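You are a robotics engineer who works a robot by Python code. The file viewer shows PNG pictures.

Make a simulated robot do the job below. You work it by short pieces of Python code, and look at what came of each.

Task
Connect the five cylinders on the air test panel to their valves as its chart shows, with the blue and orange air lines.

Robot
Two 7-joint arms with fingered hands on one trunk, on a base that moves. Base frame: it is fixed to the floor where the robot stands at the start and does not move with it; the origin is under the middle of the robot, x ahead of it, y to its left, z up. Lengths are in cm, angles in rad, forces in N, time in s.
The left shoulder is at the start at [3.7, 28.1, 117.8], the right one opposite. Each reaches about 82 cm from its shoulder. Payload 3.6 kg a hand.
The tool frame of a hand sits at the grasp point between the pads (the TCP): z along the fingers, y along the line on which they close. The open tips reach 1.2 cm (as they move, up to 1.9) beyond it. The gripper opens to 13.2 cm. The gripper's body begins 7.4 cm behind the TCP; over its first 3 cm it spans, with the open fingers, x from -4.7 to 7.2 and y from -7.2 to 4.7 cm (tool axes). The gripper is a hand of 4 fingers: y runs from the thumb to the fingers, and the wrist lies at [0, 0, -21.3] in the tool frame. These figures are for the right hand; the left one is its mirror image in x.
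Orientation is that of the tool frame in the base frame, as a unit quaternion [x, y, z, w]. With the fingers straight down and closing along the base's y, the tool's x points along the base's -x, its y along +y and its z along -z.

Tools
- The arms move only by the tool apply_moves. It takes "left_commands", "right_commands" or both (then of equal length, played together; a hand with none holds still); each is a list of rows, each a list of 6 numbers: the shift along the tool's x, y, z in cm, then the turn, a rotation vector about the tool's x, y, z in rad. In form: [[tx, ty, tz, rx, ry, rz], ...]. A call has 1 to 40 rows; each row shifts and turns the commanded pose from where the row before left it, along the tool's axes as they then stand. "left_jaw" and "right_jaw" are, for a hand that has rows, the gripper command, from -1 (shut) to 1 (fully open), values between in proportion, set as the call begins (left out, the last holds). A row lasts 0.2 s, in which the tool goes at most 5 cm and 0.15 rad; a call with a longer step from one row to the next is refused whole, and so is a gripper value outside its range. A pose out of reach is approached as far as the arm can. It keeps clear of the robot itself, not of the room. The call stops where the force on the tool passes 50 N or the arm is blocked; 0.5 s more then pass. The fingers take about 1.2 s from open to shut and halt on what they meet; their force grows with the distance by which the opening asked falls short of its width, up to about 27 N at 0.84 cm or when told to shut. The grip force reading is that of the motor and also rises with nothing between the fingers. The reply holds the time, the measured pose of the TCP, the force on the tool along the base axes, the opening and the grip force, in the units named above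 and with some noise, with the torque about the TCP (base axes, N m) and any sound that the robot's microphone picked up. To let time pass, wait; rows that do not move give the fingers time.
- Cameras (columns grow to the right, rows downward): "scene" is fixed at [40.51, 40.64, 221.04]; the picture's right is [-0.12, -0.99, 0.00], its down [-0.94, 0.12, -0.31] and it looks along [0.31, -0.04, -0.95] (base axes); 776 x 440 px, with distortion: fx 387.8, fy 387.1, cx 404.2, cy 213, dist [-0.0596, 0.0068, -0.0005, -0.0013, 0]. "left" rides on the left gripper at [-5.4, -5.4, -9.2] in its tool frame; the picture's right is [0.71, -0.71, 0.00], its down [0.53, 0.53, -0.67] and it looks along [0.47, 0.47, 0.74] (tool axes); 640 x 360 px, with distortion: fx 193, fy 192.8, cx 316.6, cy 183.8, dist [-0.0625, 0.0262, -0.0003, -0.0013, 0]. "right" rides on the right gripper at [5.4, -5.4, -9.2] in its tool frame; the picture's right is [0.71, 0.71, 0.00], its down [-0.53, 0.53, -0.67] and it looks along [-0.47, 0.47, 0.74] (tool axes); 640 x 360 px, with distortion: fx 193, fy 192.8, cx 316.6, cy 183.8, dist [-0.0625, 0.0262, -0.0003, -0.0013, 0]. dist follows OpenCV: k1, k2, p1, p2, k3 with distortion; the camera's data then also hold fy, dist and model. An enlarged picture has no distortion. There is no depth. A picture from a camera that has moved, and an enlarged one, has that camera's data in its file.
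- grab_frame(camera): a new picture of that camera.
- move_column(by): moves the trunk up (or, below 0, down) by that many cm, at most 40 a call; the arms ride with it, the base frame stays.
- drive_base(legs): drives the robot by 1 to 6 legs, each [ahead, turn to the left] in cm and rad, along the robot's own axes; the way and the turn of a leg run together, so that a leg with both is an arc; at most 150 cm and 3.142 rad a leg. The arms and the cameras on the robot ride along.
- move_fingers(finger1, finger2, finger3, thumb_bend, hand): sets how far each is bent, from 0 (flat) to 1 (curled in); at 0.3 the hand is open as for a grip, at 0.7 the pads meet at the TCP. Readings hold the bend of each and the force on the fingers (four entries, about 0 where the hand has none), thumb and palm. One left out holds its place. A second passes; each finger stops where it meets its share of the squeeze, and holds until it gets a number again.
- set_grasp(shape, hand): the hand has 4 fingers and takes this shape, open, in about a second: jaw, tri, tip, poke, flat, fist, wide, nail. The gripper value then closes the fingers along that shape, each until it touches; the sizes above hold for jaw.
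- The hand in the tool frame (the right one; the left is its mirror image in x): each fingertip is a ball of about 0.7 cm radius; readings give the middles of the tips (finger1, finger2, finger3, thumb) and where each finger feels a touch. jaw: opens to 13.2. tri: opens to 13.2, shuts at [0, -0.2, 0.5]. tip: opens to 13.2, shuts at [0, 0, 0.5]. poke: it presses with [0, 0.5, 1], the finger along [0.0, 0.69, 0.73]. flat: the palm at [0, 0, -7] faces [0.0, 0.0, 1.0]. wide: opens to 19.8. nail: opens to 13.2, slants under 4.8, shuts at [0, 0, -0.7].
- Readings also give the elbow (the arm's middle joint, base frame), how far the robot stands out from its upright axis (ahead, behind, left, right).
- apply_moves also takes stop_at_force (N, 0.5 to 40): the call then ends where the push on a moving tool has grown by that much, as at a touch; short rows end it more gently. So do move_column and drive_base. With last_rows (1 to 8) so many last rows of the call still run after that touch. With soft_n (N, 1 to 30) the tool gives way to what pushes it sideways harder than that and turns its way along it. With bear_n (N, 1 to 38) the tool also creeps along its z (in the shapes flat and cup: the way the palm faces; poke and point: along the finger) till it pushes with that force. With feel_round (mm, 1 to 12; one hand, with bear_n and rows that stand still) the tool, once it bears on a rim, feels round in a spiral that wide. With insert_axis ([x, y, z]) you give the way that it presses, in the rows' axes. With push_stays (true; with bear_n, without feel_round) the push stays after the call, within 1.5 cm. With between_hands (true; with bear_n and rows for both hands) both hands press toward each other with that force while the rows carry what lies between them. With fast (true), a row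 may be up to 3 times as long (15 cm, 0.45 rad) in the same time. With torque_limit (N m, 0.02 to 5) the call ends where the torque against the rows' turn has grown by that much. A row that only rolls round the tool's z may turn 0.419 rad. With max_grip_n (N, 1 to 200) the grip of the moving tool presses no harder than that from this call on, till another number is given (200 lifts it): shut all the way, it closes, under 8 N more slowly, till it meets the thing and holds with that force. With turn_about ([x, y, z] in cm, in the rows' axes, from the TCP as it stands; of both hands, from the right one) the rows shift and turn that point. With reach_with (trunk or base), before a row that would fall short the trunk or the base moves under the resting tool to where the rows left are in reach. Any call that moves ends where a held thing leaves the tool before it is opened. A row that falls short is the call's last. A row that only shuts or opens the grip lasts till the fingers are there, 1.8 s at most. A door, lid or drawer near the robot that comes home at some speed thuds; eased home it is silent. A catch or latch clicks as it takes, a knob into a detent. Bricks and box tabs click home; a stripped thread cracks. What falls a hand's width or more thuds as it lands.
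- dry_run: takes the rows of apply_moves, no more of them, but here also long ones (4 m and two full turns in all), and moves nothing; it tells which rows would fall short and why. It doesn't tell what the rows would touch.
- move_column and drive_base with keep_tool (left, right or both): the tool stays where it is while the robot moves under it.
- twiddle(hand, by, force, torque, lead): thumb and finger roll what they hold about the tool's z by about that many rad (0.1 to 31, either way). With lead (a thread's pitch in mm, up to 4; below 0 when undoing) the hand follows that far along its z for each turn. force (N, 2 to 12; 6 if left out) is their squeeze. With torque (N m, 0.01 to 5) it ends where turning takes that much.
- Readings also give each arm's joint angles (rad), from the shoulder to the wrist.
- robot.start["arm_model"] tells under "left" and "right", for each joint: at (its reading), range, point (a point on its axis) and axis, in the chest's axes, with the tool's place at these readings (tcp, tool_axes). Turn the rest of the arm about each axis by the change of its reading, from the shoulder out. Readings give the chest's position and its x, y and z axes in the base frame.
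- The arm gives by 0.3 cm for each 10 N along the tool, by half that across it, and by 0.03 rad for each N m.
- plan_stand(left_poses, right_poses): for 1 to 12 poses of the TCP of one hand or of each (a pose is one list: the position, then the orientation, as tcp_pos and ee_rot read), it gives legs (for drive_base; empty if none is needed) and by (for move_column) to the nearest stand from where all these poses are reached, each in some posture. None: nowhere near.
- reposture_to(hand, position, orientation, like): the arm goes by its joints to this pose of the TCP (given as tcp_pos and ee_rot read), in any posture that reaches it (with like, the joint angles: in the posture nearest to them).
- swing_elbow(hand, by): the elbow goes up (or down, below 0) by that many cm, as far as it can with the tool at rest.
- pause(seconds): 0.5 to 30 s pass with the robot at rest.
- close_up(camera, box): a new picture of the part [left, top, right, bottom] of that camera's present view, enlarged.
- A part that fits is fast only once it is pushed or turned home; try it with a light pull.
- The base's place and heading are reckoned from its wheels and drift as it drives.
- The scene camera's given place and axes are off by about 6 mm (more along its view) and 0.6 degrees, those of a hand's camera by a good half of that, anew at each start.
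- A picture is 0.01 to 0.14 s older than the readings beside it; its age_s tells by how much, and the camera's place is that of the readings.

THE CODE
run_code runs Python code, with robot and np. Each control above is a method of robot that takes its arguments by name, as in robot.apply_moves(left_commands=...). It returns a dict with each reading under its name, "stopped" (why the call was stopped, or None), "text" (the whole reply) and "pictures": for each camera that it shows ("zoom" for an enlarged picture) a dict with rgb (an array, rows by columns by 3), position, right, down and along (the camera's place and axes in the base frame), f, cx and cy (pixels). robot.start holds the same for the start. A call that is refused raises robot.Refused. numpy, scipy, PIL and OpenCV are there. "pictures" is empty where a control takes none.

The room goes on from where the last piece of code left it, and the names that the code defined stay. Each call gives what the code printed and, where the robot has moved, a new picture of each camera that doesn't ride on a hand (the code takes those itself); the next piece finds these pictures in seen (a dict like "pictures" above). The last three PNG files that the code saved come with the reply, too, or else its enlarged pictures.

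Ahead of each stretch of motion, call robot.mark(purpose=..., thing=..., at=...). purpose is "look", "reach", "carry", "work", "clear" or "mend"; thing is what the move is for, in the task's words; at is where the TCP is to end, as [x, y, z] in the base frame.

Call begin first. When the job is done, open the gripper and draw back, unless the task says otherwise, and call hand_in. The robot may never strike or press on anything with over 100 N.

Request:
begin()

```text
The code runs in /workdir/runs/start0.
clock: 0.0
left_tcp_pos: [36.03, 38.21, 98.92]
left_ee_rot: [0.0, 1.0, -0.001, 0.0]
left_contact_force: [0.5, 0.5, -0.6]
left_wrist_torque: [0.01, -0.02, 0.02]
left_grip_width: 13.19
left_grip_force: 0.1
left_shape: jaw
left_bend: [0.3, 0.3, 0.3, 0.3]
left_finger forces: [0.0, 0.1, 0.1, 0.1, 0.1, 0.1]
left_fingertips: [[-7.23, 0.05, 0.53], [-0.02, 7.3, 0.49], [7.31, 0.01, 0.5], [-0.03, -7.24, 0.52]]
left_joint angles: [0.654, 1.417, -0.466, 2.142, -1.557, 1.724, -0.735]
left_elbow: [14.49, 57.5, 115.76]
right_tcp_pos: [41.2, 7.46, 113.89]
right_ee_rot: [0.0, 1.0, 0.0, 0.0]
right_contact_force: [0.3, -0.9, -0.4]
right_wrist_torque: [0.02, 0.03, 0.01]
right_grip_width: 13.2
right_grip_force: 0.0
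right_shape: jaw
right_bend: [0.3, 0.3, 0.3, 0.3]
right_finger forces: [0.0, 0.2, 0.1, 0.1, 0.0, 0.1]
right_fingertips: [[7.17, -0.02, 0.47], [0.1, 7.19, 0.47], [-7.23, 0.01, 0.53], [0.0, -7.27, 0.45]]
right_joint angles: [1.737, 0.115, -0.806, 1.187, 1.477, -2.011, -0.161]
right_elbow: [34.42, -17.96, 123.19]
trunk travel left (down, up): [-45.0, 22.6]
robot x, y, heading: [-0.25, 0.03, -0.004]
stands out: [49.3, 25.0, 64.4, 35.3]
chest position: [0.52, 0.07, 117.31]
chest axes: [[0.9998, 0.0, -0.0217], [0.0, 1.0, -0.0001], [0.0217, 0.0001, 0.9998]]
at 0 s; pictures: scene
```

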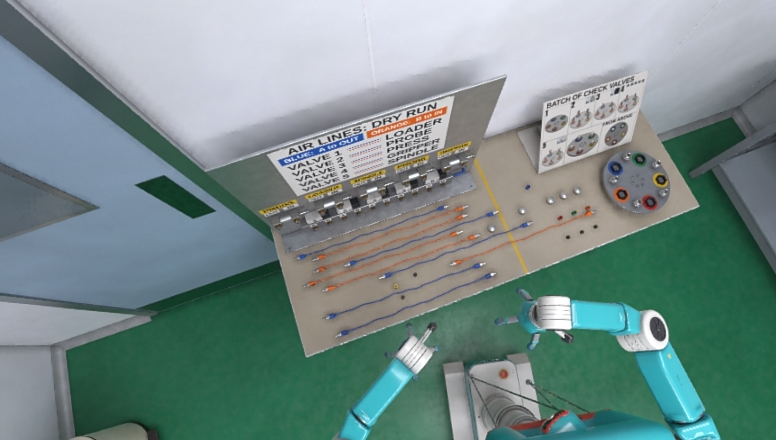

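```python
from PIL import Image
import json
print(robot.start.keys())
for k,v in robot.start.items():
    if k not in ('pictures','text'): print(k, v)
p=robot.start['pictures']['scene']
print({k:v for k,v in p.items() if k!='rgb'})
z=robot.close_up(camera='scene',box=[250,80,510,230])
Image.fromarray(z['pictures']['zoom']['rgb']).save('a.png')
print({k:v for k,v in z['pictures']['zoom'].items() if k!='rgb'}, z['pictures']['zoom']['rgb'].shape)
z=robot.close_up(camera='scene',box=[270,180,550,360])
Image.fromarray(z['pictures']['zoom']['rgb']).save('b.png')
```

```text
dict_keys(['stopped', 'text', 'clock', 'left_tcp_pos', 'left_ee_rot', 'left_contact_force', 'left_wrist_torque', 'left_grip_width', 'left_grip_force', 'left_shape', 'left_bend', 'left_finger forces', 'left_fingertips', 'left_joint angles', 'left_elbow', 'right_tcp_pos', 'right_ee_rot', 'right_contact_force', 'right_wrist_torque', 'right_grip_width', 'right_grip_force', 'right_shape', 'right_bend', 'right_finger forces', 'right_fingertips', 'right_joint angles', 'right_elbow', 'trunk travel left (down, up)', 'robot x, y, heading', 'stands out', 'chest position', 'chest axes', 'pictures', 'arm_model'])
stopped None
clock 0.0
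left_tcp_pos [36.03, 38.21, 98.92]
left_ee_rot [0.0, 1.0, -0.001, 0.0]
left_contact_force [0.5, 0.5, -0.6]
left_wrist_torque [0.01, -0.02, 0.02]
left_grip_width 13.19
left_grip_force 0.1
left_shape jaw
left_bend [0.3, 0.3, 0.3, 0.3]
left_finger forces [0.0, 0.1, 0.1, 0.1, 0.1, 0.1]
left_fingertips [[-7.23, 0.05, 0.53], [-0.02, 7.3, 0.49], [7.31, 0.01, 0.5], [-0.03, -7.24, 0.52]]
left_joint angles [0.654, 1.417, -0.466, 2.142, -1.557, 1.724, -0.735]
left_elbow [14.49, 57.5, 115.76]
right_tcp_pos [41.2, 7.46, 113.89]
right_ee_rot [0.0, 1.0, 0.0, 0.0]
right_contact_force [0.3, -0.9, -0.4]
right_wrist_torque [0.02, 0.03, 0.01]
right_grip_width 13.2
right_grip_force 0.0
right_shape jaw
right_bend [0.3, 0.3, 0.3, 0.3]
right_finger forces [0.0, 0.2, 0.1, 0.1, 0.0, 0.1]
right_fingertips [[7.17, -0.02, 0.47], [0.1, 7.19, 0.47], [-7.23, 0.01, 0.53], [0.0, -7.27, 0.45]]
right_joint angles [1.737, 0.115, -0.806, 1.187, 1.477, -2.011, -0.161]
right_elbow [34.42, -17.96, 123.19]
trunk travel left (down, up) [-45.0, 22.6]
robot x, y, heading [-0.25, 0.03, -0.004]
stands out [49.3, 25.0, 64.4, 35.3]
chest position [0.52, 0.07, 117.31]
chest axes [[0.9998, 0.0, -0.0217], [0.0, 1.0, -0.0001], [0.0217, 0.0001, 0.9998]]
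arm_model {'left': {'at': [0.6552, 1.41738, -0.46565, 2.14169, -1.55753, 1.72491, -0.73513], 'range': [[-1.15192, 2.96706], [-0.40143, 2.56563], [-2.56563, 2.56563], [0.03491, 2.51327], [-2.86234, 2.86234], [-2.00713, 2.00713], [-3.00197, 3.00197]], 'point': [[1.9, 21.45, 0.15], [3.12, 28.13, 0.55], [5.62, 37.13, -0.07], [14.24, 57.39, -1.05], [22.47, 52.58, 0.58], [35.37, 38.22, 3.87], [35.49, 38.22, -1.63]], 'axis': [[0.0002, -0.9553, -0.2956], [0.7924, -0.1801, 0.5828], [-0.267, -0.9615, 0.0659], [0.1342, -0.1048, -0.9854], [-0.6587, 0.7335, -0.1677], [0.742, 0.6701, 0.0164], [-0.0218, -0.0003, 0.9998]], 'slides': [False, False, False, False, False, False, False], 'tcp': [35.83, 38.23, -17.42], 'tool_axes': [[-0.9998, 0.0008, -0.0218], [0.0008, 1.0, 0.0003], [0.0218, 0.0003, -0.9998]]}, 'right': {'at': [1.73643, 0.11606, -0.80652, 1.18717, 1.47655, -2.01062, -0.16127], 'range': [[-1.15192, 2.96706], [-0.40143, 2.56563], [-2.56563, 2.56563], [0.03491, 2.51327], [-2.86234, 2.86234], [-2.00713, 2.00713], [-3.00197, 3.00197]], 'point': [[1.9, -21.47, 0.15], [3.88, -27.58, 2.39], [12.96, -25.49, 3.34], [33.42, -18.09, 6.78], [37.56, -10.21, 10.55], [40.23, 7.28, 18.95], [40.35, 7.28, 13.45]], 'axis': [[-0.0002, -0.9554, 0.2955], [0.1656, -0.2914, -0.9422], [0.9696, 0.2226, 0.1015], [0.0052, -0.4335, 0.9011], [0.136, 0.8931, 0.4288], [0.9868, -0.1606, 0.0215], [0.0218, 0.0, -0.9998]], 'slides': [False, False, False, False, False, False, False], 'tcp': [40.69, 7.29, -2.34], 'tool_axes': [[-0.9998, 0.0, -0.0218], [0.0, 1.0, 0.0], [0.0218, 0.0, -0.9998]]}}
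{'position': array([ 40.51,  40.64, 221.04]), 'right': array([-0.1246, -0.9922,  0.    ]), 'down': array([-0.9438,  0.1185, -0.3086]), 'along': array([ 0.3062, -0.0384, -0.9512]), 'f': 387.8, 'cx': 404.2, 'cy': 213.0, 'fy': 387.1, 'dist': array([-0.0596,  0.0068, -0.0005, -0.0013,  0.    ]), 'model': 'radial', 'age_s': 0.022}
{'position': array([ 40.51,  40.64, 221.04]), 'right': array([-0.1246, -0.9922,  0.    ]), 'down': array([-0.9438,  0.1185, -0.3086]), 'along': array([ 0.3062, -0.0384, -0.9512]), 'f': 1126.2, 'cx': 459.5, 'cy': 392.5, 'age_s': 0.022} (443, 776, 3)
at 0 s; pictures: a.png, b.png
```

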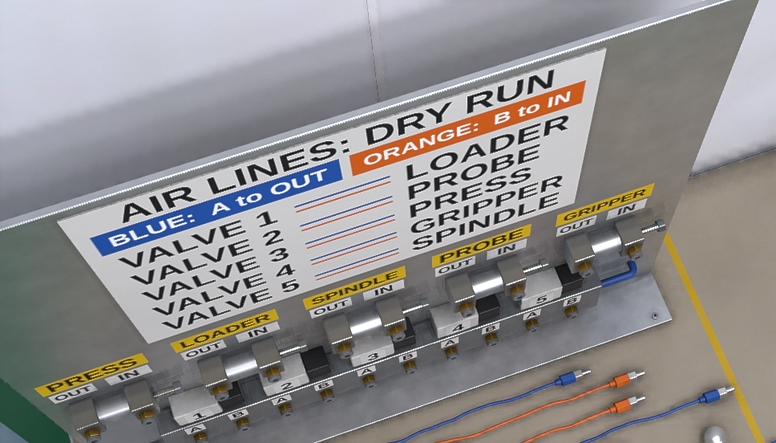

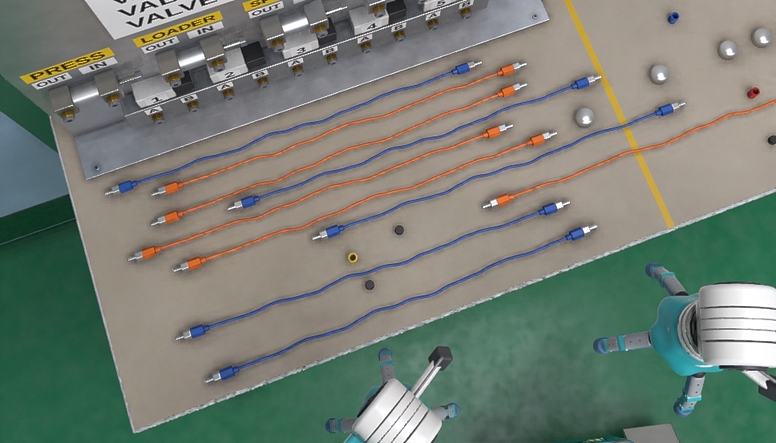

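```python
def zoom(cam,box,name):
    z=robot.close_up(camera=cam,box=box)['pictures']['zoom']
    Image.fromarray(z['rgb']).save(name)
    return z
Z1=zoom('scene',[258,180,378,260],'a.png')
Z2=zoom('scene',[365,135,495,215],'b.png')
Z3=zoom('scene',[440,180,610,290],'c.png')
```

```text
at 0 s; pictures: a.png, b.png, c.png
```

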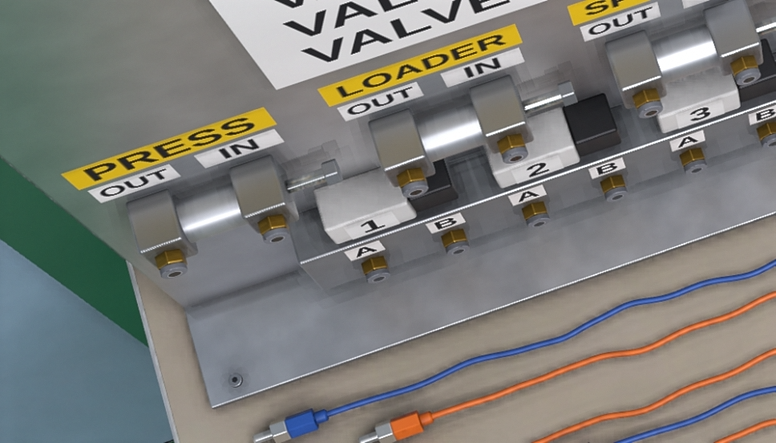

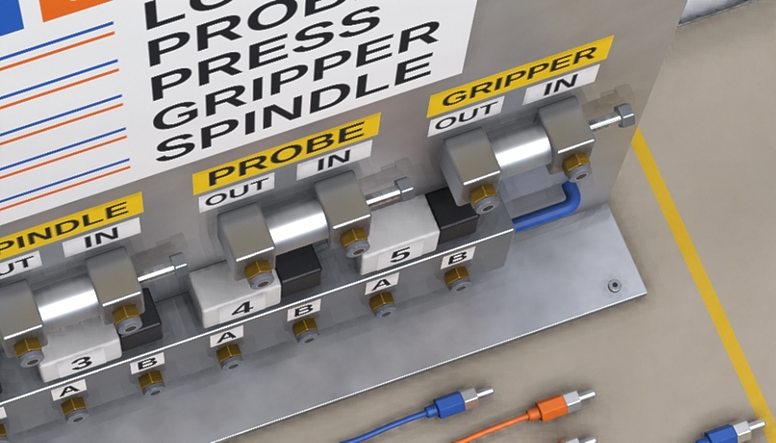

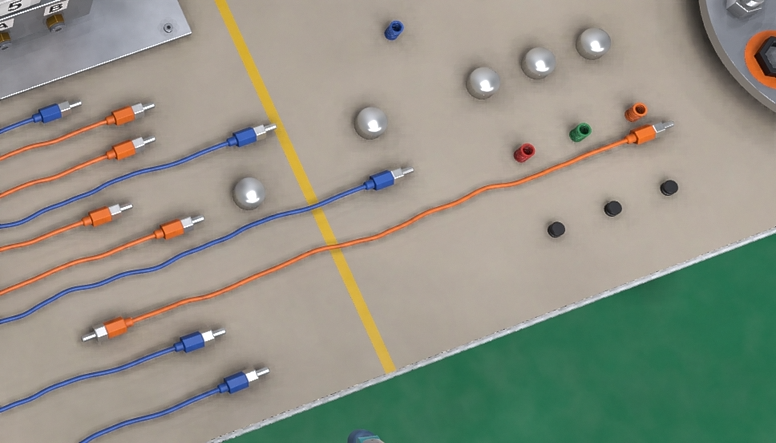

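```python
def grab(cam,name=None):
    r=robot.grab_frame(camera=cam)
    p=r['pictures'][cam]
    if name: Image.fromarray(p['rgb']).save(name)
    return p
L0=grab('left','a.png'); R0=grab('right','b.png')
print({k:v for k,v in L0.items() if k!='rgb'})
print({k:v for k,v in R0.items() if k!='rgb'})
```

```text
{'position': array([ 41.45,  32.76, 108.22]), 'right': array([-0.7076, -0.7067,  0.0008]), 'down': array([-0.5255,  0.527 ,  0.6679]), 'along': array([-0.4723,  0.4721, -0.7443]), 'f': 193.0, 'cx': 316.6, 'cy': 183.8, 'fy': 192.8, 'dist': array([-0.0625,  0.0262, -0.0003, -0.0013,  0.    ]), 'model': 'radial', 'age_s': 0.027}
{'position': array([ 35.94,   1.82, 123.15]), 'right': array([-7.068e-01,  7.074e-01,  1.000e-04]), 'down': array([0.5262, 0.5257, 0.6683]), 'along': array([ 0.4727,  0.4725, -0.7438]), 'f': 193.0, 'cx': 316.6, 'cy': 183.8, 'fy': 192.8, 'dist': array([-0.0625,  0.0262, -0.0003, -0.0013,  0.    ]), 'model': 'radial', 'age_s': 0.044}
at 0 s; pictures: a.png, b.png
```

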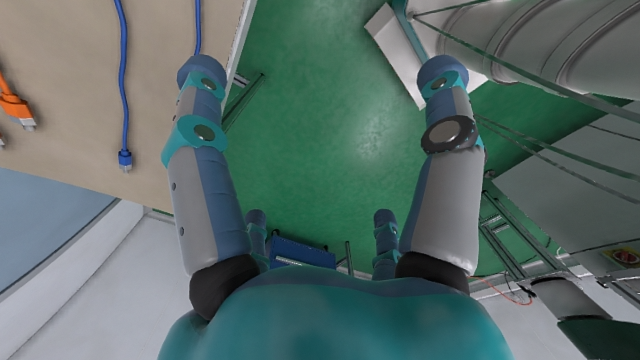

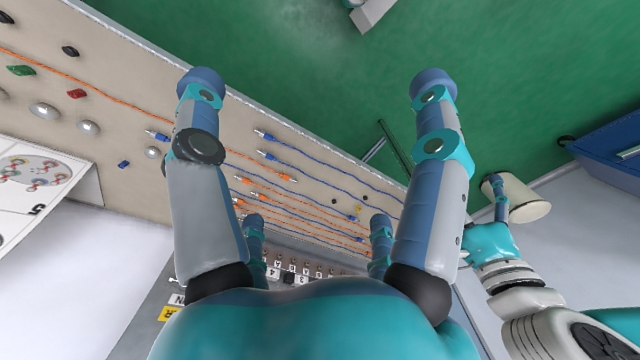

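```python
import cv2
from scipy.spatial.transform import Rotation as Rot
def ray(p,u,v):
    fx=p['f']; fy=p.get('fy',fx)
    if 'dist' in p and p['dist'] is not None:
        K=np.array([[fx,0,p['cx']],[0,fy,p['cy']],[0,0,1.]])
        xy=cv2.undistortPointsIter(np.array([[[u,v]]],float),K,np.array(p['dist'],float),None,None,(cv2.TERM_CRITERIA_COUNT|cv2.TERM_CRITERIA_EPS,100,1e-9))[0,0]
    else:
        xy=np.array([(u-p['cx'])/fx,(v-p['cy'])/fy])
    d=np.array(p['right'])*xy[0]+np.array(p['down'])*xy[1]+np.array(p['along'])
    return np.array(p['position'],float),d/np.linalg.norm(d)
def proj(p,X):
    X=np.atleast_2d(X)-np.array(p['position'])
    c=np.stack([X@p['right'],X@p['down'],X@p['along']],1)
    x=c[:,0]/c[:,2]; y=c[:,1]/c[:,2]
    if 'dist' in p and p['dist'] is not None:
        k1,k2,p1,p2,k3=p['dist']; r2=x*x+y*y; g=1+k1*r2+k2*r2*r2+k3*r2**3
        x,y=x*g+2*p1*x*y+p2*(r2+2*x*x), y*g+p1*(r2+2*y*y)+2*p2*x*y
    return np.stack([p['f']*x+p['cx'],p.get('fy',p['f'])*y+p['cy']],1).squeeze()
def tri(rays):
    A=np.zeros((3,3));b=np.zeros(3)
    for o,d in rays:
        M=np.eye(3)-np.outer(d,d);A+=M;b+=M@o
    X=np.linalg.solve(A,b)
    return X,[float(np.linalg.norm(np.cross(X-o,d))) for o,d in rays]
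def onz(p,u,v,z):
    o,d=ray(p,u,v); return o+d*(z-o[2])/d[2]
ZR1=zoom('right',[220,110,400,290],'a.png')
print({k:v for k,v in ZR1.items() if k!='rgb'},ZR1['rgb'].shape)
ZR2=zoom('right',[250,225,380,298],'b.png')
Zc=zoom('scene',[270,95,460,200],'c.png')
```

```text
{'position': array([ 35.94,   1.82, 123.15]), 'right': array([-7.068e-01,  7.074e-01,  1.000e-04]), 'down': array([0.5262, 0.5257, 0.6683]), 'along': array([ 0.4727,  0.4725, -0.7438]), 'f': 374.7, 'cx': 332.7, 'cy': 146.1, 'age_s': 0.044} (358, 640, 3)
at 0 s; pictures: a.png, b.png, c.png
```

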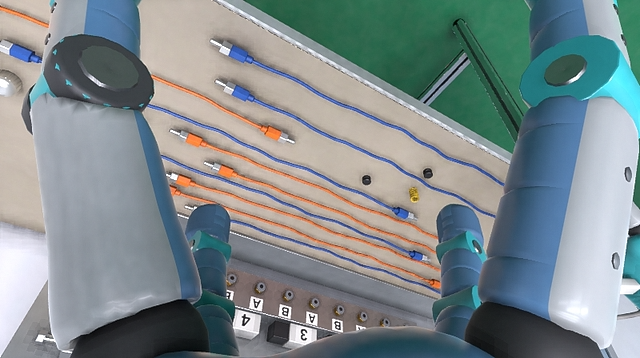

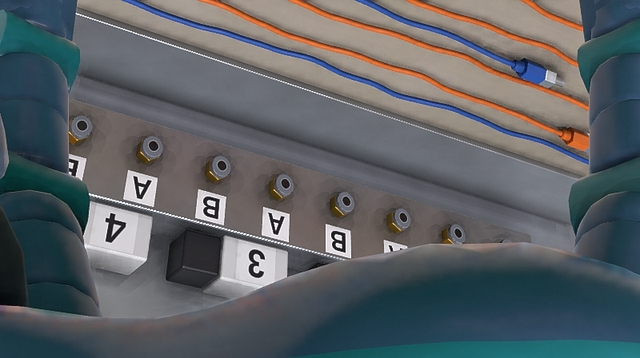

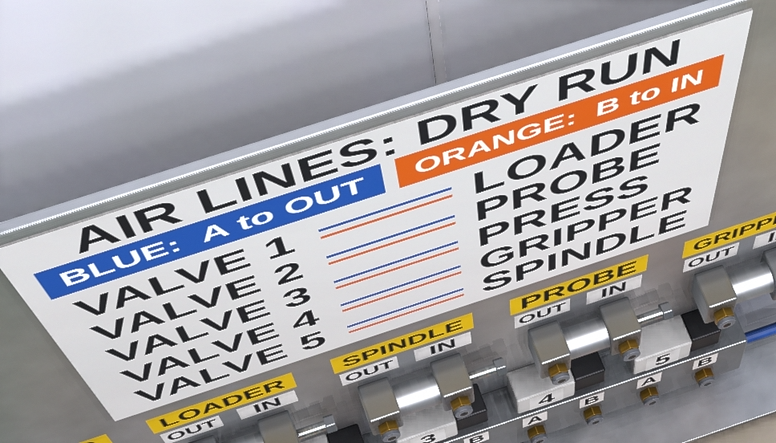

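```python
np.set_printoptions(precision=2,suppress=True,linewidth=160)
r2={'4B':(80,128),'4A':(151,146),'3B':(219,165),'3A':(283,184),'2B':(343,201),'2A':(400,217),'1B':(454,233)}
s1={'PRESS_OUT':(173,270),'PRESS_IN':(277,236),'LOADER_OUT':(415,189),'LOADER_IN':(515,156),'SPINDLE_OUT':(649,109),'SPINDLE_IN':(748,76),'1A':(377,276),'1B':(457,248),'2A':(538,220),'2B':(616,194),'3A':(694,167)}
s2={'SPINDLE_OUT':(30,359),'SPINDLE_IN':(131,324),'PROBE_OUT':(262,281),'PROBE_IN':(357,249),'GRIPPER_OUT':(486,205),'GRIPPER_IN':(581,173),'3A':(77,416),'3B':(153,389),'4A':(230,362),'4B':(307,336),'5A':(383,310),'5B':(459,284)}
sray={}
for k,v in s1.items(): sray[k]=ray(Z1,*v)
for k,v in s2.items(): sray[k]=ray(Z2,*v)
for k in r2:
    print(k,tri([sray[k],ray(ZR2,*r2[k])]))
# plugs
print(tri([ray(Z3,236,381),ray(ZR1,238,54)]))
print(tri([ray(Z3,191,341),ray(ZR1,241,94)]))
print(tri([ray(Z3,117,327),ray(ZR1,272,133)]))
print(tri([ray(Z3,173,228),ray(ZR1,195,141)]))
print(tri([ray(Z3,100,216),ray(ZR1,226,172)]))
Z4=zoom('scene',[285,240,415,314],'a.png')
Z5=zoom('scene',[300,285,430,359],'b.png')
ZL1=zoom('left',[0,40,240,200],'c.png')
```

```text
4B (array([88.03, 30.56, 92.08]), [0.10367361514736953, 0.1036736151473601])
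4A (array([86.98, 35.7 , 91.85]), [0.11785707638870287, 0.11785707638871454])
3B (array([85.77, 40.85, 91.84]), [0.10646226634363663, 0.10646226634364316])
3A (array([84.49, 45.9 , 91.97]), [0.07556071093730403, 0.07556071093730368])
2B (array([83.37, 51.12, 91.89]), [0.11836751420867077, 0.1183675142086985])
2A (array([82.23, 56.22, 91.88]), [0.0725995980725888, 0.07259959807259496])
1B (array([81.06, 61.43, 91.88]), [0.12099150711354212, 0.12099150711356223])
(array([57.53,  8.71, 85.46]), [0.09655392391927373, 0.09655392391928468])
(array([61.53, 12.04, 85.61]), [0.11139244464086362, 0.11139244464087532])
(array([63.58, 18.43, 85.75]), [0.1021734758756905, 0.10217347587567568])
(array([71.82, 11.96, 85.93]), [0.0256853499014633, 0.02568534990145824])
(array([73.84, 18.29, 85.87]), [0.06928511849766587, 0.06928511849766371])
at 0 s; pictures: a.png, b.png, c.png
```

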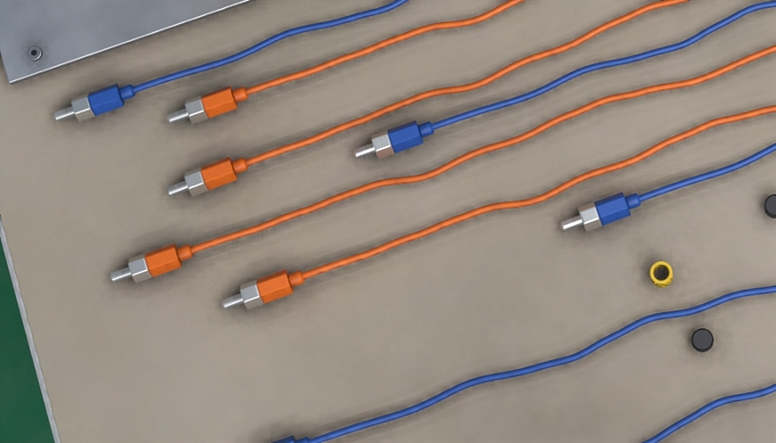

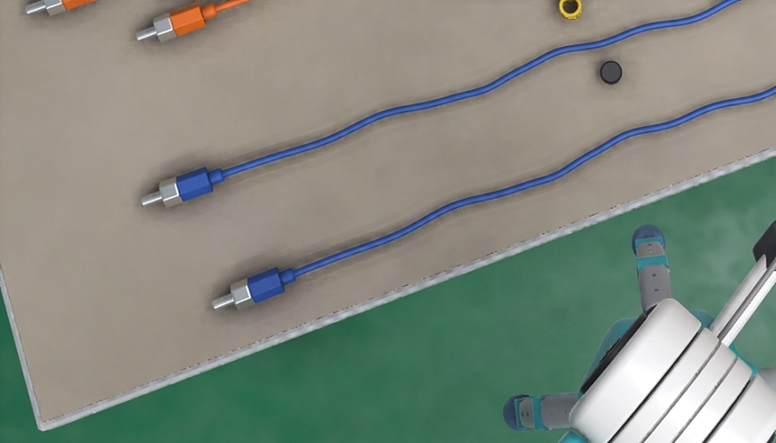

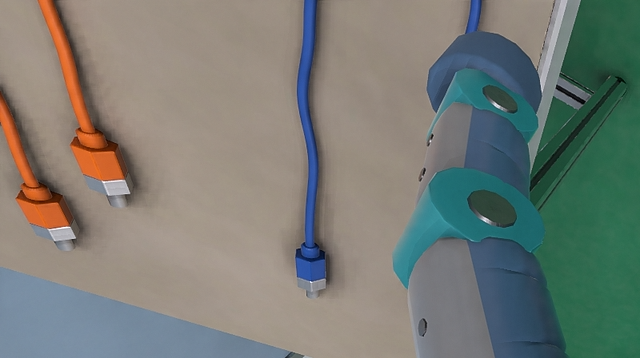

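```python
P=np.array([tri([sray[k],ray(ZR2,*r2[k])])[0] for k in r2])
c=P.mean(0); u_,s_,vt=np.linalg.svd(P[:,:2]-c[:2]); l=vt[0]*np.sign(vt[0][1]); 
Lh=np.array([l[0],l[1],0]); Nh=np.array([l[1],-l[0],0]); Uh=np.array([0,0,1.])
O=np.array([c[0],c[1],0]); print('heading',np.arctan2(Nh[1],Nh[0]),O)
RP=np.stack([Nh,Lh,Uh],1)
def toP(X): return (np.array(X)-O)@RP
def toB(X): return np.array(X)@RP.T+O
def onn(p,u,v,n):
    o,d=ray(p,u,v); return o+d*(n-(o-O)@Nh)/(d@Nh)
for k in sray:
    if k[0].isdigit():
        o,d=sray[k]; print(k,toP(o+d*(91.9-o[2])/d[2]))
print('left plugs tri')
print(tri([ray(Z5,194,185),ray(ZL1,311,267)]))
print(tri([ray(Z4,273,288),ray(ZL1,97,158)]))
print(tri([ray(Z4,162,261),ray(ZL1,43,208)]))
print('base plate', toP(onz(Z1,213,407,85.4)),toP(onz(Z1,188,311,85.4)),toP(onz(Z2,646,294,85.4)),toP(onz(Z2,607,205,85.4)))
S0=robot.start['pictures']['scene']
print('table',[toP(onz(S0,*q,85)) for q in [(307,356),(698,206),(273,232)]])
for n in [3,4,5,6,7,8]:
    print(n,'cyl top back',toP(onn(Z1,128,203,n)),toP(onn(Z1,230,168,n)),toP(onn(Z2,441,141,n)),toP(onn(Z2,539,108,n)))
for n in [-1,0,1,2,3]:
    print(n,[toP(sray[k][0]+sray[k][1]*(n-(sray[k][0]-O)@Nh)/(sray[k][1]@Nh)) for k in ['PRESS_OUT','PRESS_IN','LOADER_OUT','SPINDLE_OUT','SPINDLE_IN','GRIPPER_OUT','GRIPPER_IN']])
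ZR3=zoom('right',[110,255,230,335],'a.png')
Z6=zoom('scene',[425,140,490,180],'b.png')
Z7=zoom('scene',[265,205,330,250],'c.png')
```

```text
heading 0.2241967510431848 [84.56 45.97  0.  ]
1A [-0.11 21.2  91.9 ]
1B [-0.07 15.94 91.9 ]
2A [-0.05 10.57 91.9 ]
2B [-0.1   5.37 91.9 ]
3A [-0.11  0.   91.9 ]
3B [-0.05 -5.16 91.9 ]
4A [ -0.01 -10.44  91.9 ]
4B [ -0.03 -15.73  91.9 ]
5A [ -0.03 -21.    91.9 ]
5B [ -0.03 -26.32  91.9 ]
left plugs tri
(array([50.52, 64.32, 84.91]), [0.05952672388679586, 0.05952672388680585])
(array([60.21, 64.03, 85.  ]), [0.1949643375330541, 0.19496433753305215])
(array([62.54, 70.45, 85.06]), [0.13920248327962612, 0.13920248327964205])
base plate [-2.75 34.47 85.4 ] [ 4.06 34.39 85.4 ] [ -2.87 -39.62  85.4 ] [  4.15 -39.71  85.4 ]
table [array([-38.71,  37.01,  85.  ]), array([ -38.77, -117.85,   85.  ]), array([ 6.85, 37.01, 85.  ])]
3 cyl top back [  3.    30.89 108.53] [  3.    25.03 108.65] [  3.   -24.7  108.42] [  3.   -30.86 108.45]
4 cyl top back [  4.    31.45 106.14] [  4.    25.46 106.26] [  4.   -25.32 106.03] [  4.   -31.61 106.07]
5 cyl top back [  5.    32.01 103.75] [  5.    25.89 103.88] [  5.   -25.94 103.64] [  5.   -32.36 103.68]
6 cyl top back [  6.    32.57 101.36] [  6.    26.33 101.49] [  6.   -26.56 101.25] [  6.   -33.12 101.29]
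7 cyl top back [ 7.   33.13 98.98] [ 7.   26.76 99.11] [  7.   -27.18  98.86] [  7.   -33.87  98.9 ]
8 cyl top back [ 8.   33.68 96.59] [ 8.   27.2  96.73] [  8.   -27.81  96.47] [  8.   -34.62  96.51]
-1 [array([ -1.  ,  29.86, 106.9 ]), array([ -1.  ,  23.93, 106.72]), array([ -1.  ,  15.87, 106.76]), array([ -1.  ,   1.96, 106.74]), array([ -1.  ,  -4.15, 106.86]), array([ -1.  , -26.11, 106.67]), array([ -1.  , -32.13, 106.65])]
0 [array([ -0.  ,  30.45, 104.26]), array([ -0.  ,  24.37, 104.07]), array([  0.  ,  16.13, 104.11]), array([  0.  ,   1.9 , 104.09]), array([ -0.  ,  -4.35, 104.21]), array([  0.  , -26.82, 104.02]), array([ -0.  , -32.99, 104.  ])]
1 [array([  1.  ,  31.03, 101.61]), array([  1.  ,  24.82, 101.42]), array([  1.  ,  16.39, 101.47]), array([  1.  ,   1.84, 101.44]), array([  1.  ,  -4.55, 101.57]), array([  1.  , -27.53, 101.37]), array([  1.  , -33.84, 101.34])]
2 [array([ 2.  , 31.62, 98.97]), array([ 2.  , 25.27, 98.77]), array([ 2.  , 16.65, 98.82]), array([ 2.  ,  1.77, 98.79]), array([ 2.  , -4.76, 98.92]), array([  2.  , -28.24,  98.72]), array([  2.  , -34.69,  98.69])]
3 [array([ 3.  , 32.2 , 96.32]), array([ 3.  , 25.72, 96.12]), array([ 3.  , 16.91, 96.17]), array([ 3.  ,  1.71, 96.14]), array([ 3.  , -4.96, 96.27]), array([  3.  , -28.96,  96.07]), array([  3.  , -35.54,  96.04])]
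at 0 s; pictures: a.png, b.png, c.png
```

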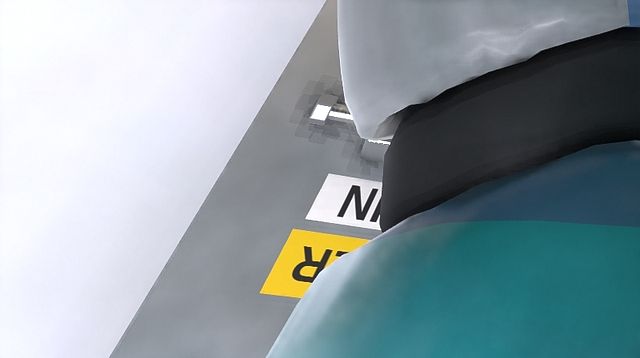

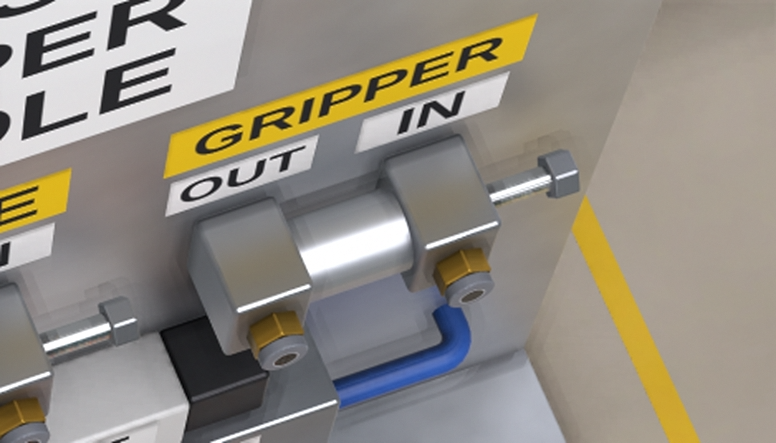

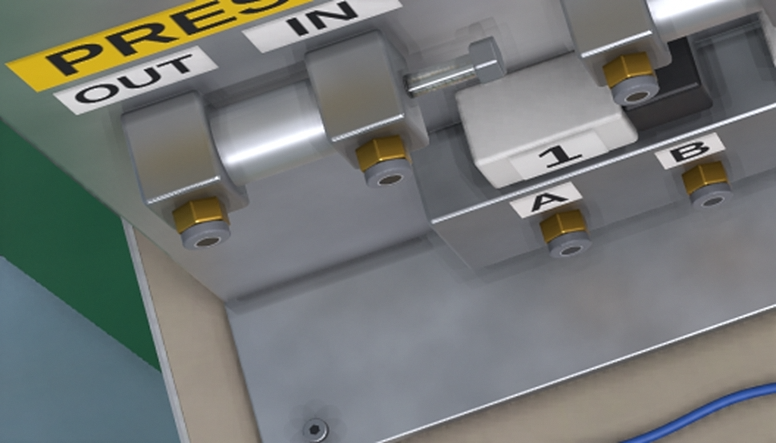

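```python
Z8=zoom('scene',[425,195,555,269],'a.png')
Z9=zoom('scene',[440,240,570,314],'b.png')
Z10=zoom('scene',[430,330,600,430],'c.png')
```

```text
at 0 s; pictures: a.png, b.png, c.png
```

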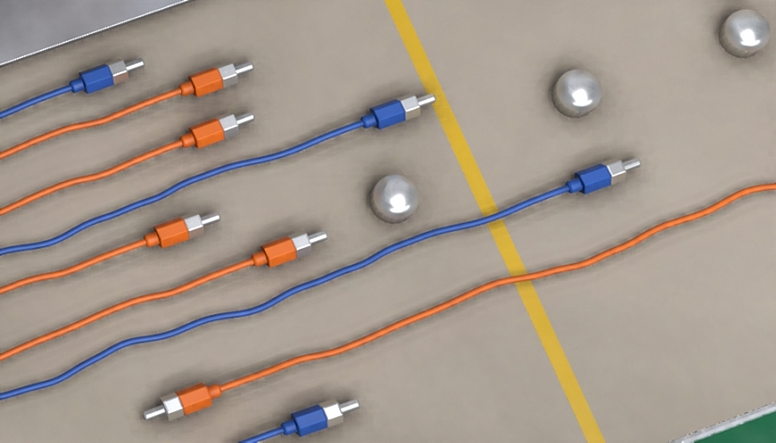

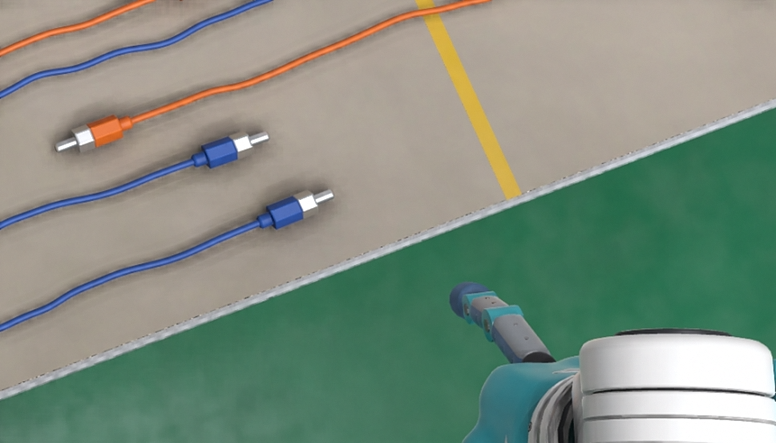

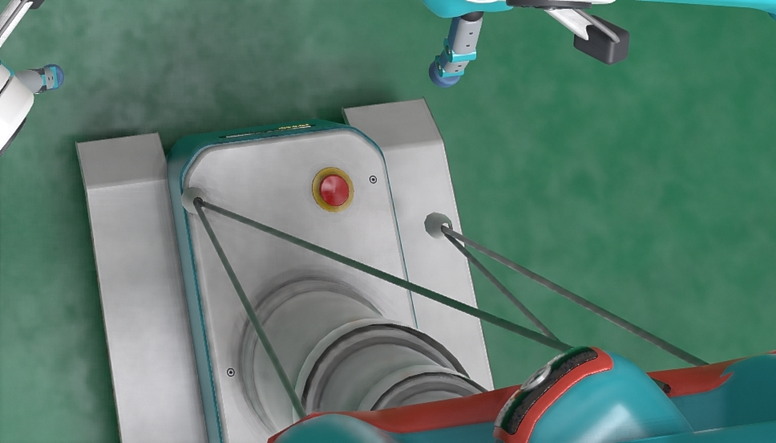

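```python
zt=85.5
# (picture, tip px, rear-of-sleeve px)
Lp={1:(Z4,(56,117),(121,95)),2:(Z4,(169,119),(235,98)),3:(Z4,(169,191),(234,169)),4:(Z4,(356,154),(421,132)),5:(Z4,(112,277),(178,256)),6:(Z4,(224,304),(290,282)),7:(Z4,(562,226),(627,204)),8:(Z8,(145,415),(210,393)),9:(Z5,(142,202),(210,179)),10:(Z5,(214,304),(282,280))}
Rp={1:(Z8,(143,63),(82,84)),2:(Z8,(253,66),(191,87)),3:(Z8,(253,117),(192,138)),4:(Z8,(435,98),(373,120)),5:(Z8,(219,217),(157,238)),6:(Z8,(326,235),(264,257)),7:(Z8,(639,162),(579,184)),8:(Z3,(674,124),(633,138)),9:(Z9,(269,135),(205,157)),10:(Z9,(333,193),(270,217))}
col={1:'b',2:'o',3:'o',4:'b',5:'o',6:'o',7:'b',8:'o',9:'b',10:'b'}
PL={}
for i in range(1,11):
    out=[]
    for nm,D in (('L',Lp),('R',Rp)):
        z,a,b=D[i]; A=toP(onz(z,*a,zt)); B=toP(onz(z,*b,zt)); PL[(i,nm)]=(A,B)
        out.append(f"{nm} tip {A[:2]} len {np.linalg.norm(A-B):.2f} ang {np.degrees(np.arctan2(*(A-B)[[1,0]])):.1f}")
    print(i,col[i],*out,'span',round(np.linalg.norm(PL[(i,'L')][1]-PL[(i,'R')][1]),1))
for nm,(z,u,v) in {'yspring':(Z4,661,273),'cap1':(Z4,702,340),'cap2':(Z4,775,206),'ball1':(Z8,394,198),'ball2':(Z8,577,92),'ball3':(Z3,483,82),'ball4':(Z3,538,63),'ball5':(Z3,593,43),'red':(Z3,525,153),'green':(Z3,581,132),'orange':(Z3,638,111),'blue':(Z3,394,30),'cap3':(Z3,556,229),'cap4':(Z3,612,208),'cap5':(Z3,669,187)}.items():
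    print(nm,toP(onz(z,u,v,86))[:2])
print('base front',onz(Z10,76,143,15),onz(Z10,425,100,15),onz(Z10,260,128,30))
print('robot',toP([0,0,0]))
# plug dims in Z4
for q in [(169,119),(187,113),(203,108),(235,98),(246,94),(214,92),(222,115)]:
    print(q,toP(onz(Z4,*q,zt)))
```

```text
1 b L tip [-5.77 32.41] len 4.02 ang 89.4 R tip [ -5.76 -27.12] len 4.11 ang -90.2 span 51.4
2 o L tip [-8.21 26.08] len 4.08 ang 88.2 R tip [ -8.3  -33.54] len 4.19 ang -90.6 span 51.3
3 o L tip [-12.38  27.26] len 4.00 ang 89.2 R tip [-11.4  -32.23] len 4.10 ang -90.5 span 51.4
4 b L tip [-14.07  16.16] len 4.05 ang 89.1 R tip [-14.15 -43.4 ] len 4.23 ang -90.0 span 51.3
5 o L tip [-16.12  31.79] len 3.98 ang 87.9 R tip [-16.64 -27.75] len 4.08 ang -91.0 span 51.5
6 o L tip [-19.87  26.04] len 4.00 ang 88.6 R tip [-19.94 -33.47] len 4.12 ang -90.3 span 51.4
7 b L tip [-22.33   5.99] len 4.04 ang 88.8 R tip [-22.28 -53.55] len 4.10 ang -89.8 span 51.4
8 o L tip [-26.45 -18.86] len 4.16 ang 88.6 R tip [-26.7  -78.45] len 4.27 ang -91.2 span 51.2
9 b L tip [-29.    28.44] len 4.07 ang 88.4 R tip [-30.18 -31.19] len 4.17 ang -91.3 span 51.4
10 b L tip [-35.81  26.16] len 4.04 ang 88.9 R tip [-34.72 -33.38] len 4.13 ang -89.7 span 51.4
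yspring [-26.99   1.43]
cap1 [-31.43   0.49]
cap2 [-25.6   -6.22]
ball1 [-19.3  -38.19]
ball2 [-16.92 -51.7 ]
ball3 [-16.93 -63.29]
ball4 [-16.99 -69.04]
ball5 [-16.96 -74.87]
red [-24.55 -63.79]
green [-24.5  -69.63]
orange [-24.48 -75.6 ]
blue [ -9.31 -57.72]
cap3 [-32.02 -63.11]
cap4 [-32.   -68.85]
cap5 [-32.02 -74.73]
base front [25.5  23.17 15.  ] [ 25.03 -19.64  15.  ] [25.57  3.75 30.  ]
robot [-92.66 -26.02   0.  ]
(169, 119) [-8.21 26.08 85.5 ]
(187, 113) [-8.23 24.96 85.5 ]
(203, 108) [-8.26 23.97 85.5 ]
(235, 98) [-8.34 22.   85.5 ]
(246, 94) [-8.33 21.3  85.5 ]
(214, 92) [-7.55 23.08 85.5 ]
(222, 115) [-9.06 23.02 85.5 ]
at 0 s; pictures: none, as the robot has not moved
```

```python
robot.mark(purpose='reach',thing='blue air line plug (fold the side fingers for a slanted pinch)',at=[41.2,7.5,113.9])
r=robot.set_grasp(shape='poke',hand='right')
print(r['text'])
g=grab('right','a.png')
z=zoom('scene',[480,275,590,360],'b.png')
```

```text
clock: 1.6
left_tcp_pos: [36.11, 38.21, 98.91]
left_ee_rot: [0.0, 1.0, -0.001, -0.001]
left_contact_force: [0.1, -0.2, -0.4]
left_wrist_torque: [-0.03, 0.03, 0.03]
left_grip_width: 13.19
left_grip_force: 0.0
left_shape: jaw
left_bend: [0.3, 0.3, 0.3, 0.3]
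left_finger forces: [0.1, 0.0, 0.0, 0.1, 0.1, 0.1]
left_fingertips: [[-7.23, 0.05, 0.53], [-0.02, 7.3, 0.49], [7.31, 0.01, 0.5], [-0.03, -7.24, 0.52]]
left_joint angles: [0.653, 1.417, -0.466, 2.142, -1.559, 1.724, -0.737]
left_elbow: [14.49, 57.5, 115.76]
right_tcp_pos: [41.31, 7.24, 113.77]
right_ee_rot: [0.0, 1.0, 0.0, -0.001]
right_contact_force: [0.8, 0.4, 0.8]
right_wrist_torque: [0.02, 0.02, 0.03]
right_grip_width: 0.0
right_grip_force: 0.2
right_shape: poke
right_bend: [0.77, 0.77, 0.77, 0.93]
right_finger forces: [0.0, 0.0, 0.0, 0.1, 0.1, 0.1]
right_fingertips: [[1.8, -0.08, -2.52], [-0.04, 1.72, -2.6], [-1.78, -0.01, -2.54], [0.06, 0.17, 0.58]]
right_joint angles: [1.735, 0.115, -0.806, 1.187, 1.477, -2.009, -0.161]
right_elbow: [34.42, -17.96, 123.19]
trunk travel left (down, up): [-45.0, 22.6]
robot x, y, heading: [-0.25, 0.03, -0.004]
stands out: [48.1, 25.0, 64.4, 35.3]
chest position: [0.52, 0.07, 117.31]
chest axes: [[0.9998, 0.0, -0.0217], [0.0, 1.0, -0.0001], [0.0217, 0.0001, 0.9998]]
at 2 s; pictures: scene, a.png, b.png
```

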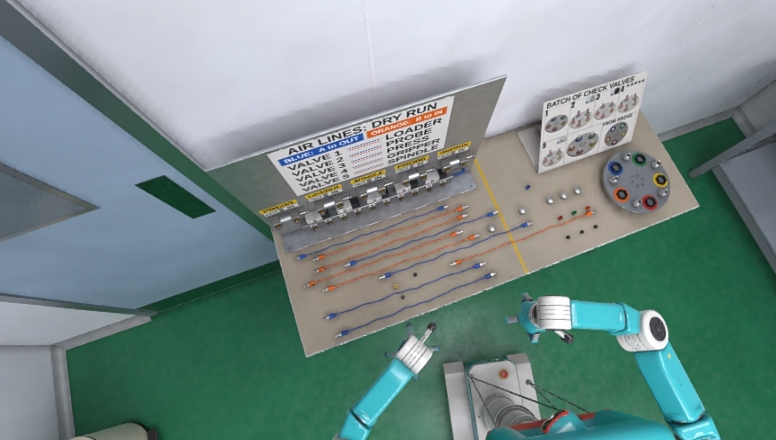

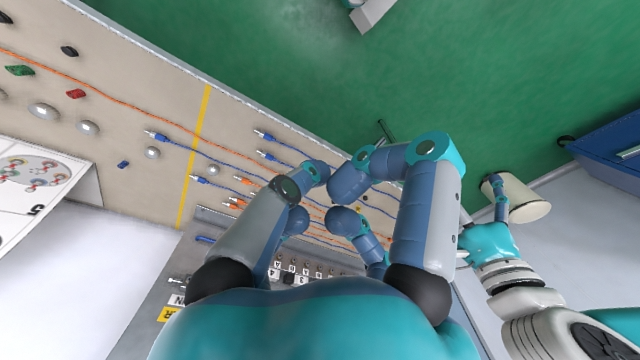

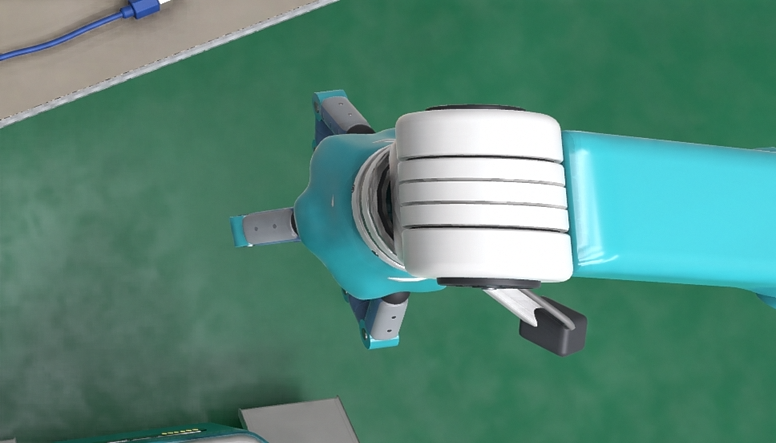

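```python
def toolcam(hand,p=None):
    s=1 if hand=='right' else -1
    c=dict(position=np.array([5.4*s,-5.4,-9.2]),right=np.array([1,s,0])/np.sqrt(2),f=193.,fy=192.8,cx=316.6,cy=183.8,dist=np.array([-0.0625,0.0262,-0.0003,-0.0013,0]))
    al=np.array([-0.4725*s,0.4725,0.744]); al/=np.linalg.norm(al); c['along']=al; c['down']=np.cross(al,c['right'])
    return c
TC=toolcam('right')
def onax(p,u,v,ax,val):
    o,d=ray(p,u,v); return o+d*(val-o[ax])/d[ax]
for nm,q in {'knuckle':(427,149),'j2':(364,156),'base':(415,290)}.items():
    print('f1',nm,onax(TC,*q,1,-0.75))
for nm,q in {'knuckle':(288,189),'j2':(313,171),'base':(220,285)}.items():
    print('thumb',nm,onax(TC,*q,0,0.75))
for nm,q in {'knuckle':(434,146),'j2':(430,96)}.items():
    print('open f1',nm,onax(TC,*q,1,-0.75))
print(proj(TC,np.array(r['right_fingertips'])))
z=zoom('right',[230,110,470,290],'a.png')
```

```text
f1 knuckle [ 5.62 -0.75 -4.09]
f1 j2 [ 3.6  -0.75 -2.35]
f1 base [ 3.78 -0.75 -7.72]
thumb knuckle [ 0.75 -2.4  -3.49]
thumb j2 [ 0.75 -1.02 -1.07]
thumb base [ 0.75 -3.77 -7.6 ]
open f1 knuckle [ 5.83 -0.75 -4.15]
open f1 j2 [ 6.84 -0.75 -1.69]
[[342.12 188.6 ]
 [337.65 222.72]
 [294.23 221.95]
 [319.12 171.46]]
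at 2 s; pictures: a.png
```

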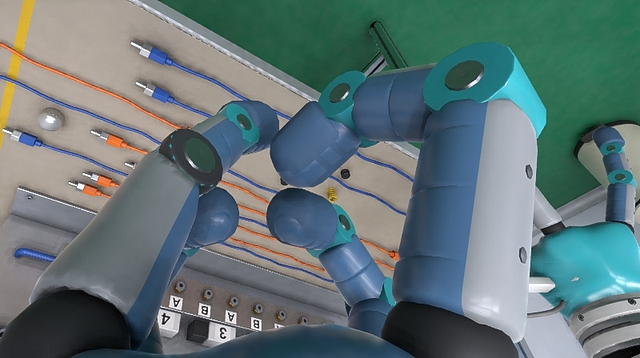

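```python
def line2(a,b):
    # lines parallel to l seen in two pictures -> (n,z)
    rs=[]
    for p,u,v in (a,b):
        o,d=ray(p,u,v); o=toP(o); d=d@RP; rs.append((o[[0,2]],d[[0,2]]))
    t=np.linalg.solve(np.stack([rs[0][1],-rs[1][1]],1),rs[1][0]-rs[0][0]); return rs[0][0]+t[0]*rs[0][1]
Za=zoom('scene',[345,180,410,217],'a.png')
print('manifold top edge',line2((Z1,540,185),(ZR2,220,226)))
print('base plate front edge',line2((Z1,500,312),(ZR2,300,96)))
print('valve 3 label',tri([ray(Z2,83,362),ray(ZR2,256,263)])[0]@np.eye(3),toP(tri([ray(Z2,83,362),ray(ZR2,256,263)])[0]))
print('valve 4 label',toP(tri([ray(Z2,242,307),ray(ZR2,116,229)])[0]))
print('A label',toP(tri([ray(Z2,226,336),ray(ZR2,141,187)])[0]))
print('valve top front',line2((Z2,80,344),(ZR2,250,291)))
print('cyl face top front', [toP(onz(Z6,*q,106)) for q in [(236,312),(306,290),(430,245),(498,222)]])
print('cyl face bottom front', [toP(onn(Z6,*q,1.5)) for q in [(226,353),(236,312)]])
```

```text
manifold top edge [ 0.76 95.75]
base plate front edge [-3.44 86.76]
valve 3 label [86.06 44.99 97.36] [ 1.24 -1.29 97.36]
valve 4 label [  1.28 -11.74  97.39]
A label [  0.9  -10.56  94.44]
valve top front [ 1.79 99.04]
cyl face top front [array([  0.95, -25.5 , 106.  ]), array([  0.9 , -27.71, 106.  ]), array([  1.  , -31.73, 106.  ]), array([  1.  , -33.92, 106.  ])]
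cyl face bottom front [array([  1.5 , -25.85, 101.61]), array([  1.5 , -25.87, 104.59])]
at 2 s; pictures: a.png
```

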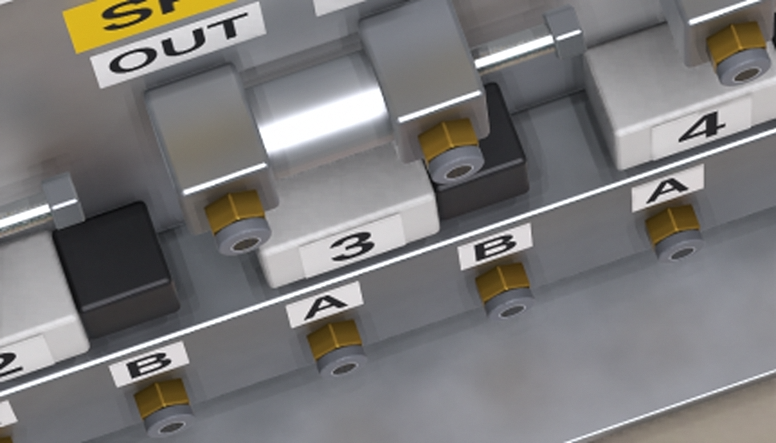

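```python
from scipy.optimize import least_squares
AM=robot.start['arm_model']
def fk(hand,q,full=False):
    m=AM[hand]; R=np.eye(3); t=np.zeros(3); pts=[]
    for i in range(7):
        a=np.array(m['axis'][i]); a=a/np.linalg.norm(a); p=np.array(m['point'][i])
        pts.append(R@p+t)
        Ri=Rot.from_rotvec(a*(q[i]-m['at'][i])).as_matrix()
        t=t+R@(p-Ri@p); R=R@Ri
    pos=R@np.array(m['tcp'])+t; Rt=R@np.array(m['tool_axes']).T
    return (pos,Rt,pts) if full else (pos,Rt)
def ik(hand,pos,R,q0=None):
    m=AM[hand]; lo,hi=np.array(m['range']).T
    if q0 is None: q0=np.array(m['at'])
    q0=np.clip(q0,lo+0.02,hi-0.02)
    def f(q):
        p,Rr=fk(hand,q)
        mid=(q-(lo+hi)/2)/((hi-lo)/2)
        return np.r_[(p-pos),20*Rot.from_matrix(Rr@R.T).as_rotvec(),0.05*mid**4]
    s=least_squares(f,q0,bounds=(lo,hi),max_nfev=60)
    return s.x,np.linalg.norm(s.fun[:6]),np.min(np.minimum(s.x-lo,hi-s.x))
TH=np.radians(31); PZ=0.77
def Rtool(hand,d,roll=0.,th=None):
    """tool rotation (any frame with z up) for stem direction d, roll>0 leans the wrist to the right of d"""
    th=TH if th is None else th
    d=np.array(d,float); d/=np.linalg.norm(d); up=np.array([0,0,1.]); up=up-d*(up@d); up/=np.linalg.norm(up)
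    up=Rot.from_rotvec(d*roll).apply(up)
    z=d*np.sin(th)-up*np.cos(th); front=d*np.cos(th)+up*np.sin(th)
    x=-front if hand=='right' else front
    return np.stack([x,np.cross(z,x),z],1)
print(Rtool('right',[1,0,0]),Rtool('left',[1,0,0]))
ports={f'{i+1}{ab}':np.array([0,21.15-5.27*(2*i+j),91.9]) for i in range(5) for j,ab in enumerate('AB')}
for i,nm in enumerate(['PRESS','LOADER','SPINDLE','PROBE','GRIPPER']):
    ports[nm+'_OUT']=np.array([0,30.45-14.3*i,104.1]); ports[nm+'_IN']=np.array([0,24.3-14.3*i,104.1])
def evalstand(n0,l0,h,psi=0,verbose=False):
    Rb=Rot.from_euler('z',psi).as_matrix(); c=np.array([n0,l0,h])+Rb@np.array([0.7,0,0])
    tests=[]
    for i in (1,3,4,7,8,10):
        for hand,e,d in (('left','L',[0,1,0]),('right','R',[0,-1,0])):
            p=PL[(i,e)][0]-3.4*np.array(d); tests.append((f'{e}{i}',hand,p,Rtool(hand,d)))
    for k in ('PRESS_OUT','1A','2A','SPINDLE_IN','4B'): tests.append(('L'+k,'left',ports[k]-[2.3,0,0],Rtool('left',[1,0,0],-0.25)))
    for k in ('GRIPPER_IN','5B','3A','LOADER_OUT','LOADER_IN'): tests.append(('R'+k,'right',ports[k]-[2.3,0,0],Rtool('right',[1,0,0],0.25)))
    out=[]
    for nm,hand,p,R in tests:
        q,e,mg=ik(hand,Rb.T@(p-R[:,2]*PZ-c),Rb.T@R)
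        out.append((nm,round(e,1),round(mg,2)))
        if verbose: print(nm,round(e,2),round(mg,2),q,fk(hand,q,True)[2][3])
    return out
for n0 in (-62,-56):
  for h in (120,130):
    o=evalstand(n0,-1,h); print(n0,h,[x for x in o if x[1]>0.1 or x[2]<0.15])
```

```text
[[-0.86 -0.    0.52]
 [-0.    1.    0.  ]
 [-0.52  0.   -0.86]] [[ 0.86  0.    0.52]
 [ 0.   -1.    0.  ]
 [ 0.52  0.   -0.86]]
-62 120 [('L8', np.float64(8.6), np.float64(0.0)), ('LPRESS_OUT', np.float64(3.1), np.float64(0.0)), ('L1A', np.float64(0.0), np.float64(0.08)), ('LSPINDLE_IN', np.float64(1.4), np.float64(0.0)), ('L4B', np.float64(2.0), np.float64(0.0))]
-62 130 [('R1', np.float64(0.3), np.float64(0.16)), ('L8', np.float64(10.7), np.float64(0.0)), ('LPRESS_OUT', np.float64(0.6), np.float64(0.0)), ('LSPINDLE_IN', np.float64(0.1), np.float64(0.0)), ('L4B', np.float64(2.6), np.float64(0.0)), ('RLOADER_OUT', np.float64(0.0), np.float64(0.11))]
-56 120 [('L8', np.float64(8.0), np.float64(0.0)), ('L10', np.float64(0.0), np.float64(0.14)), ('R10', np.float64(0.0), np.float64(0.07)), ('LPRESS_OUT', np.float64(2.2), np.float64(0.0)), ('LSPINDLE_IN', np.float64(0.0), np.float64(0.09)), ('L4B', np.float64(0.0), np.float64(0.08))]
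-56 130 [('L8', np.float64(10.1), np.float64(0.0)), ('LPRESS_OUT', np.float64(0.0), np.float64(0.04)), ('L4B', np.float64(0.0), np.float64(0.03))]
at 2 s; pictures: none, as the robot has not moved
```

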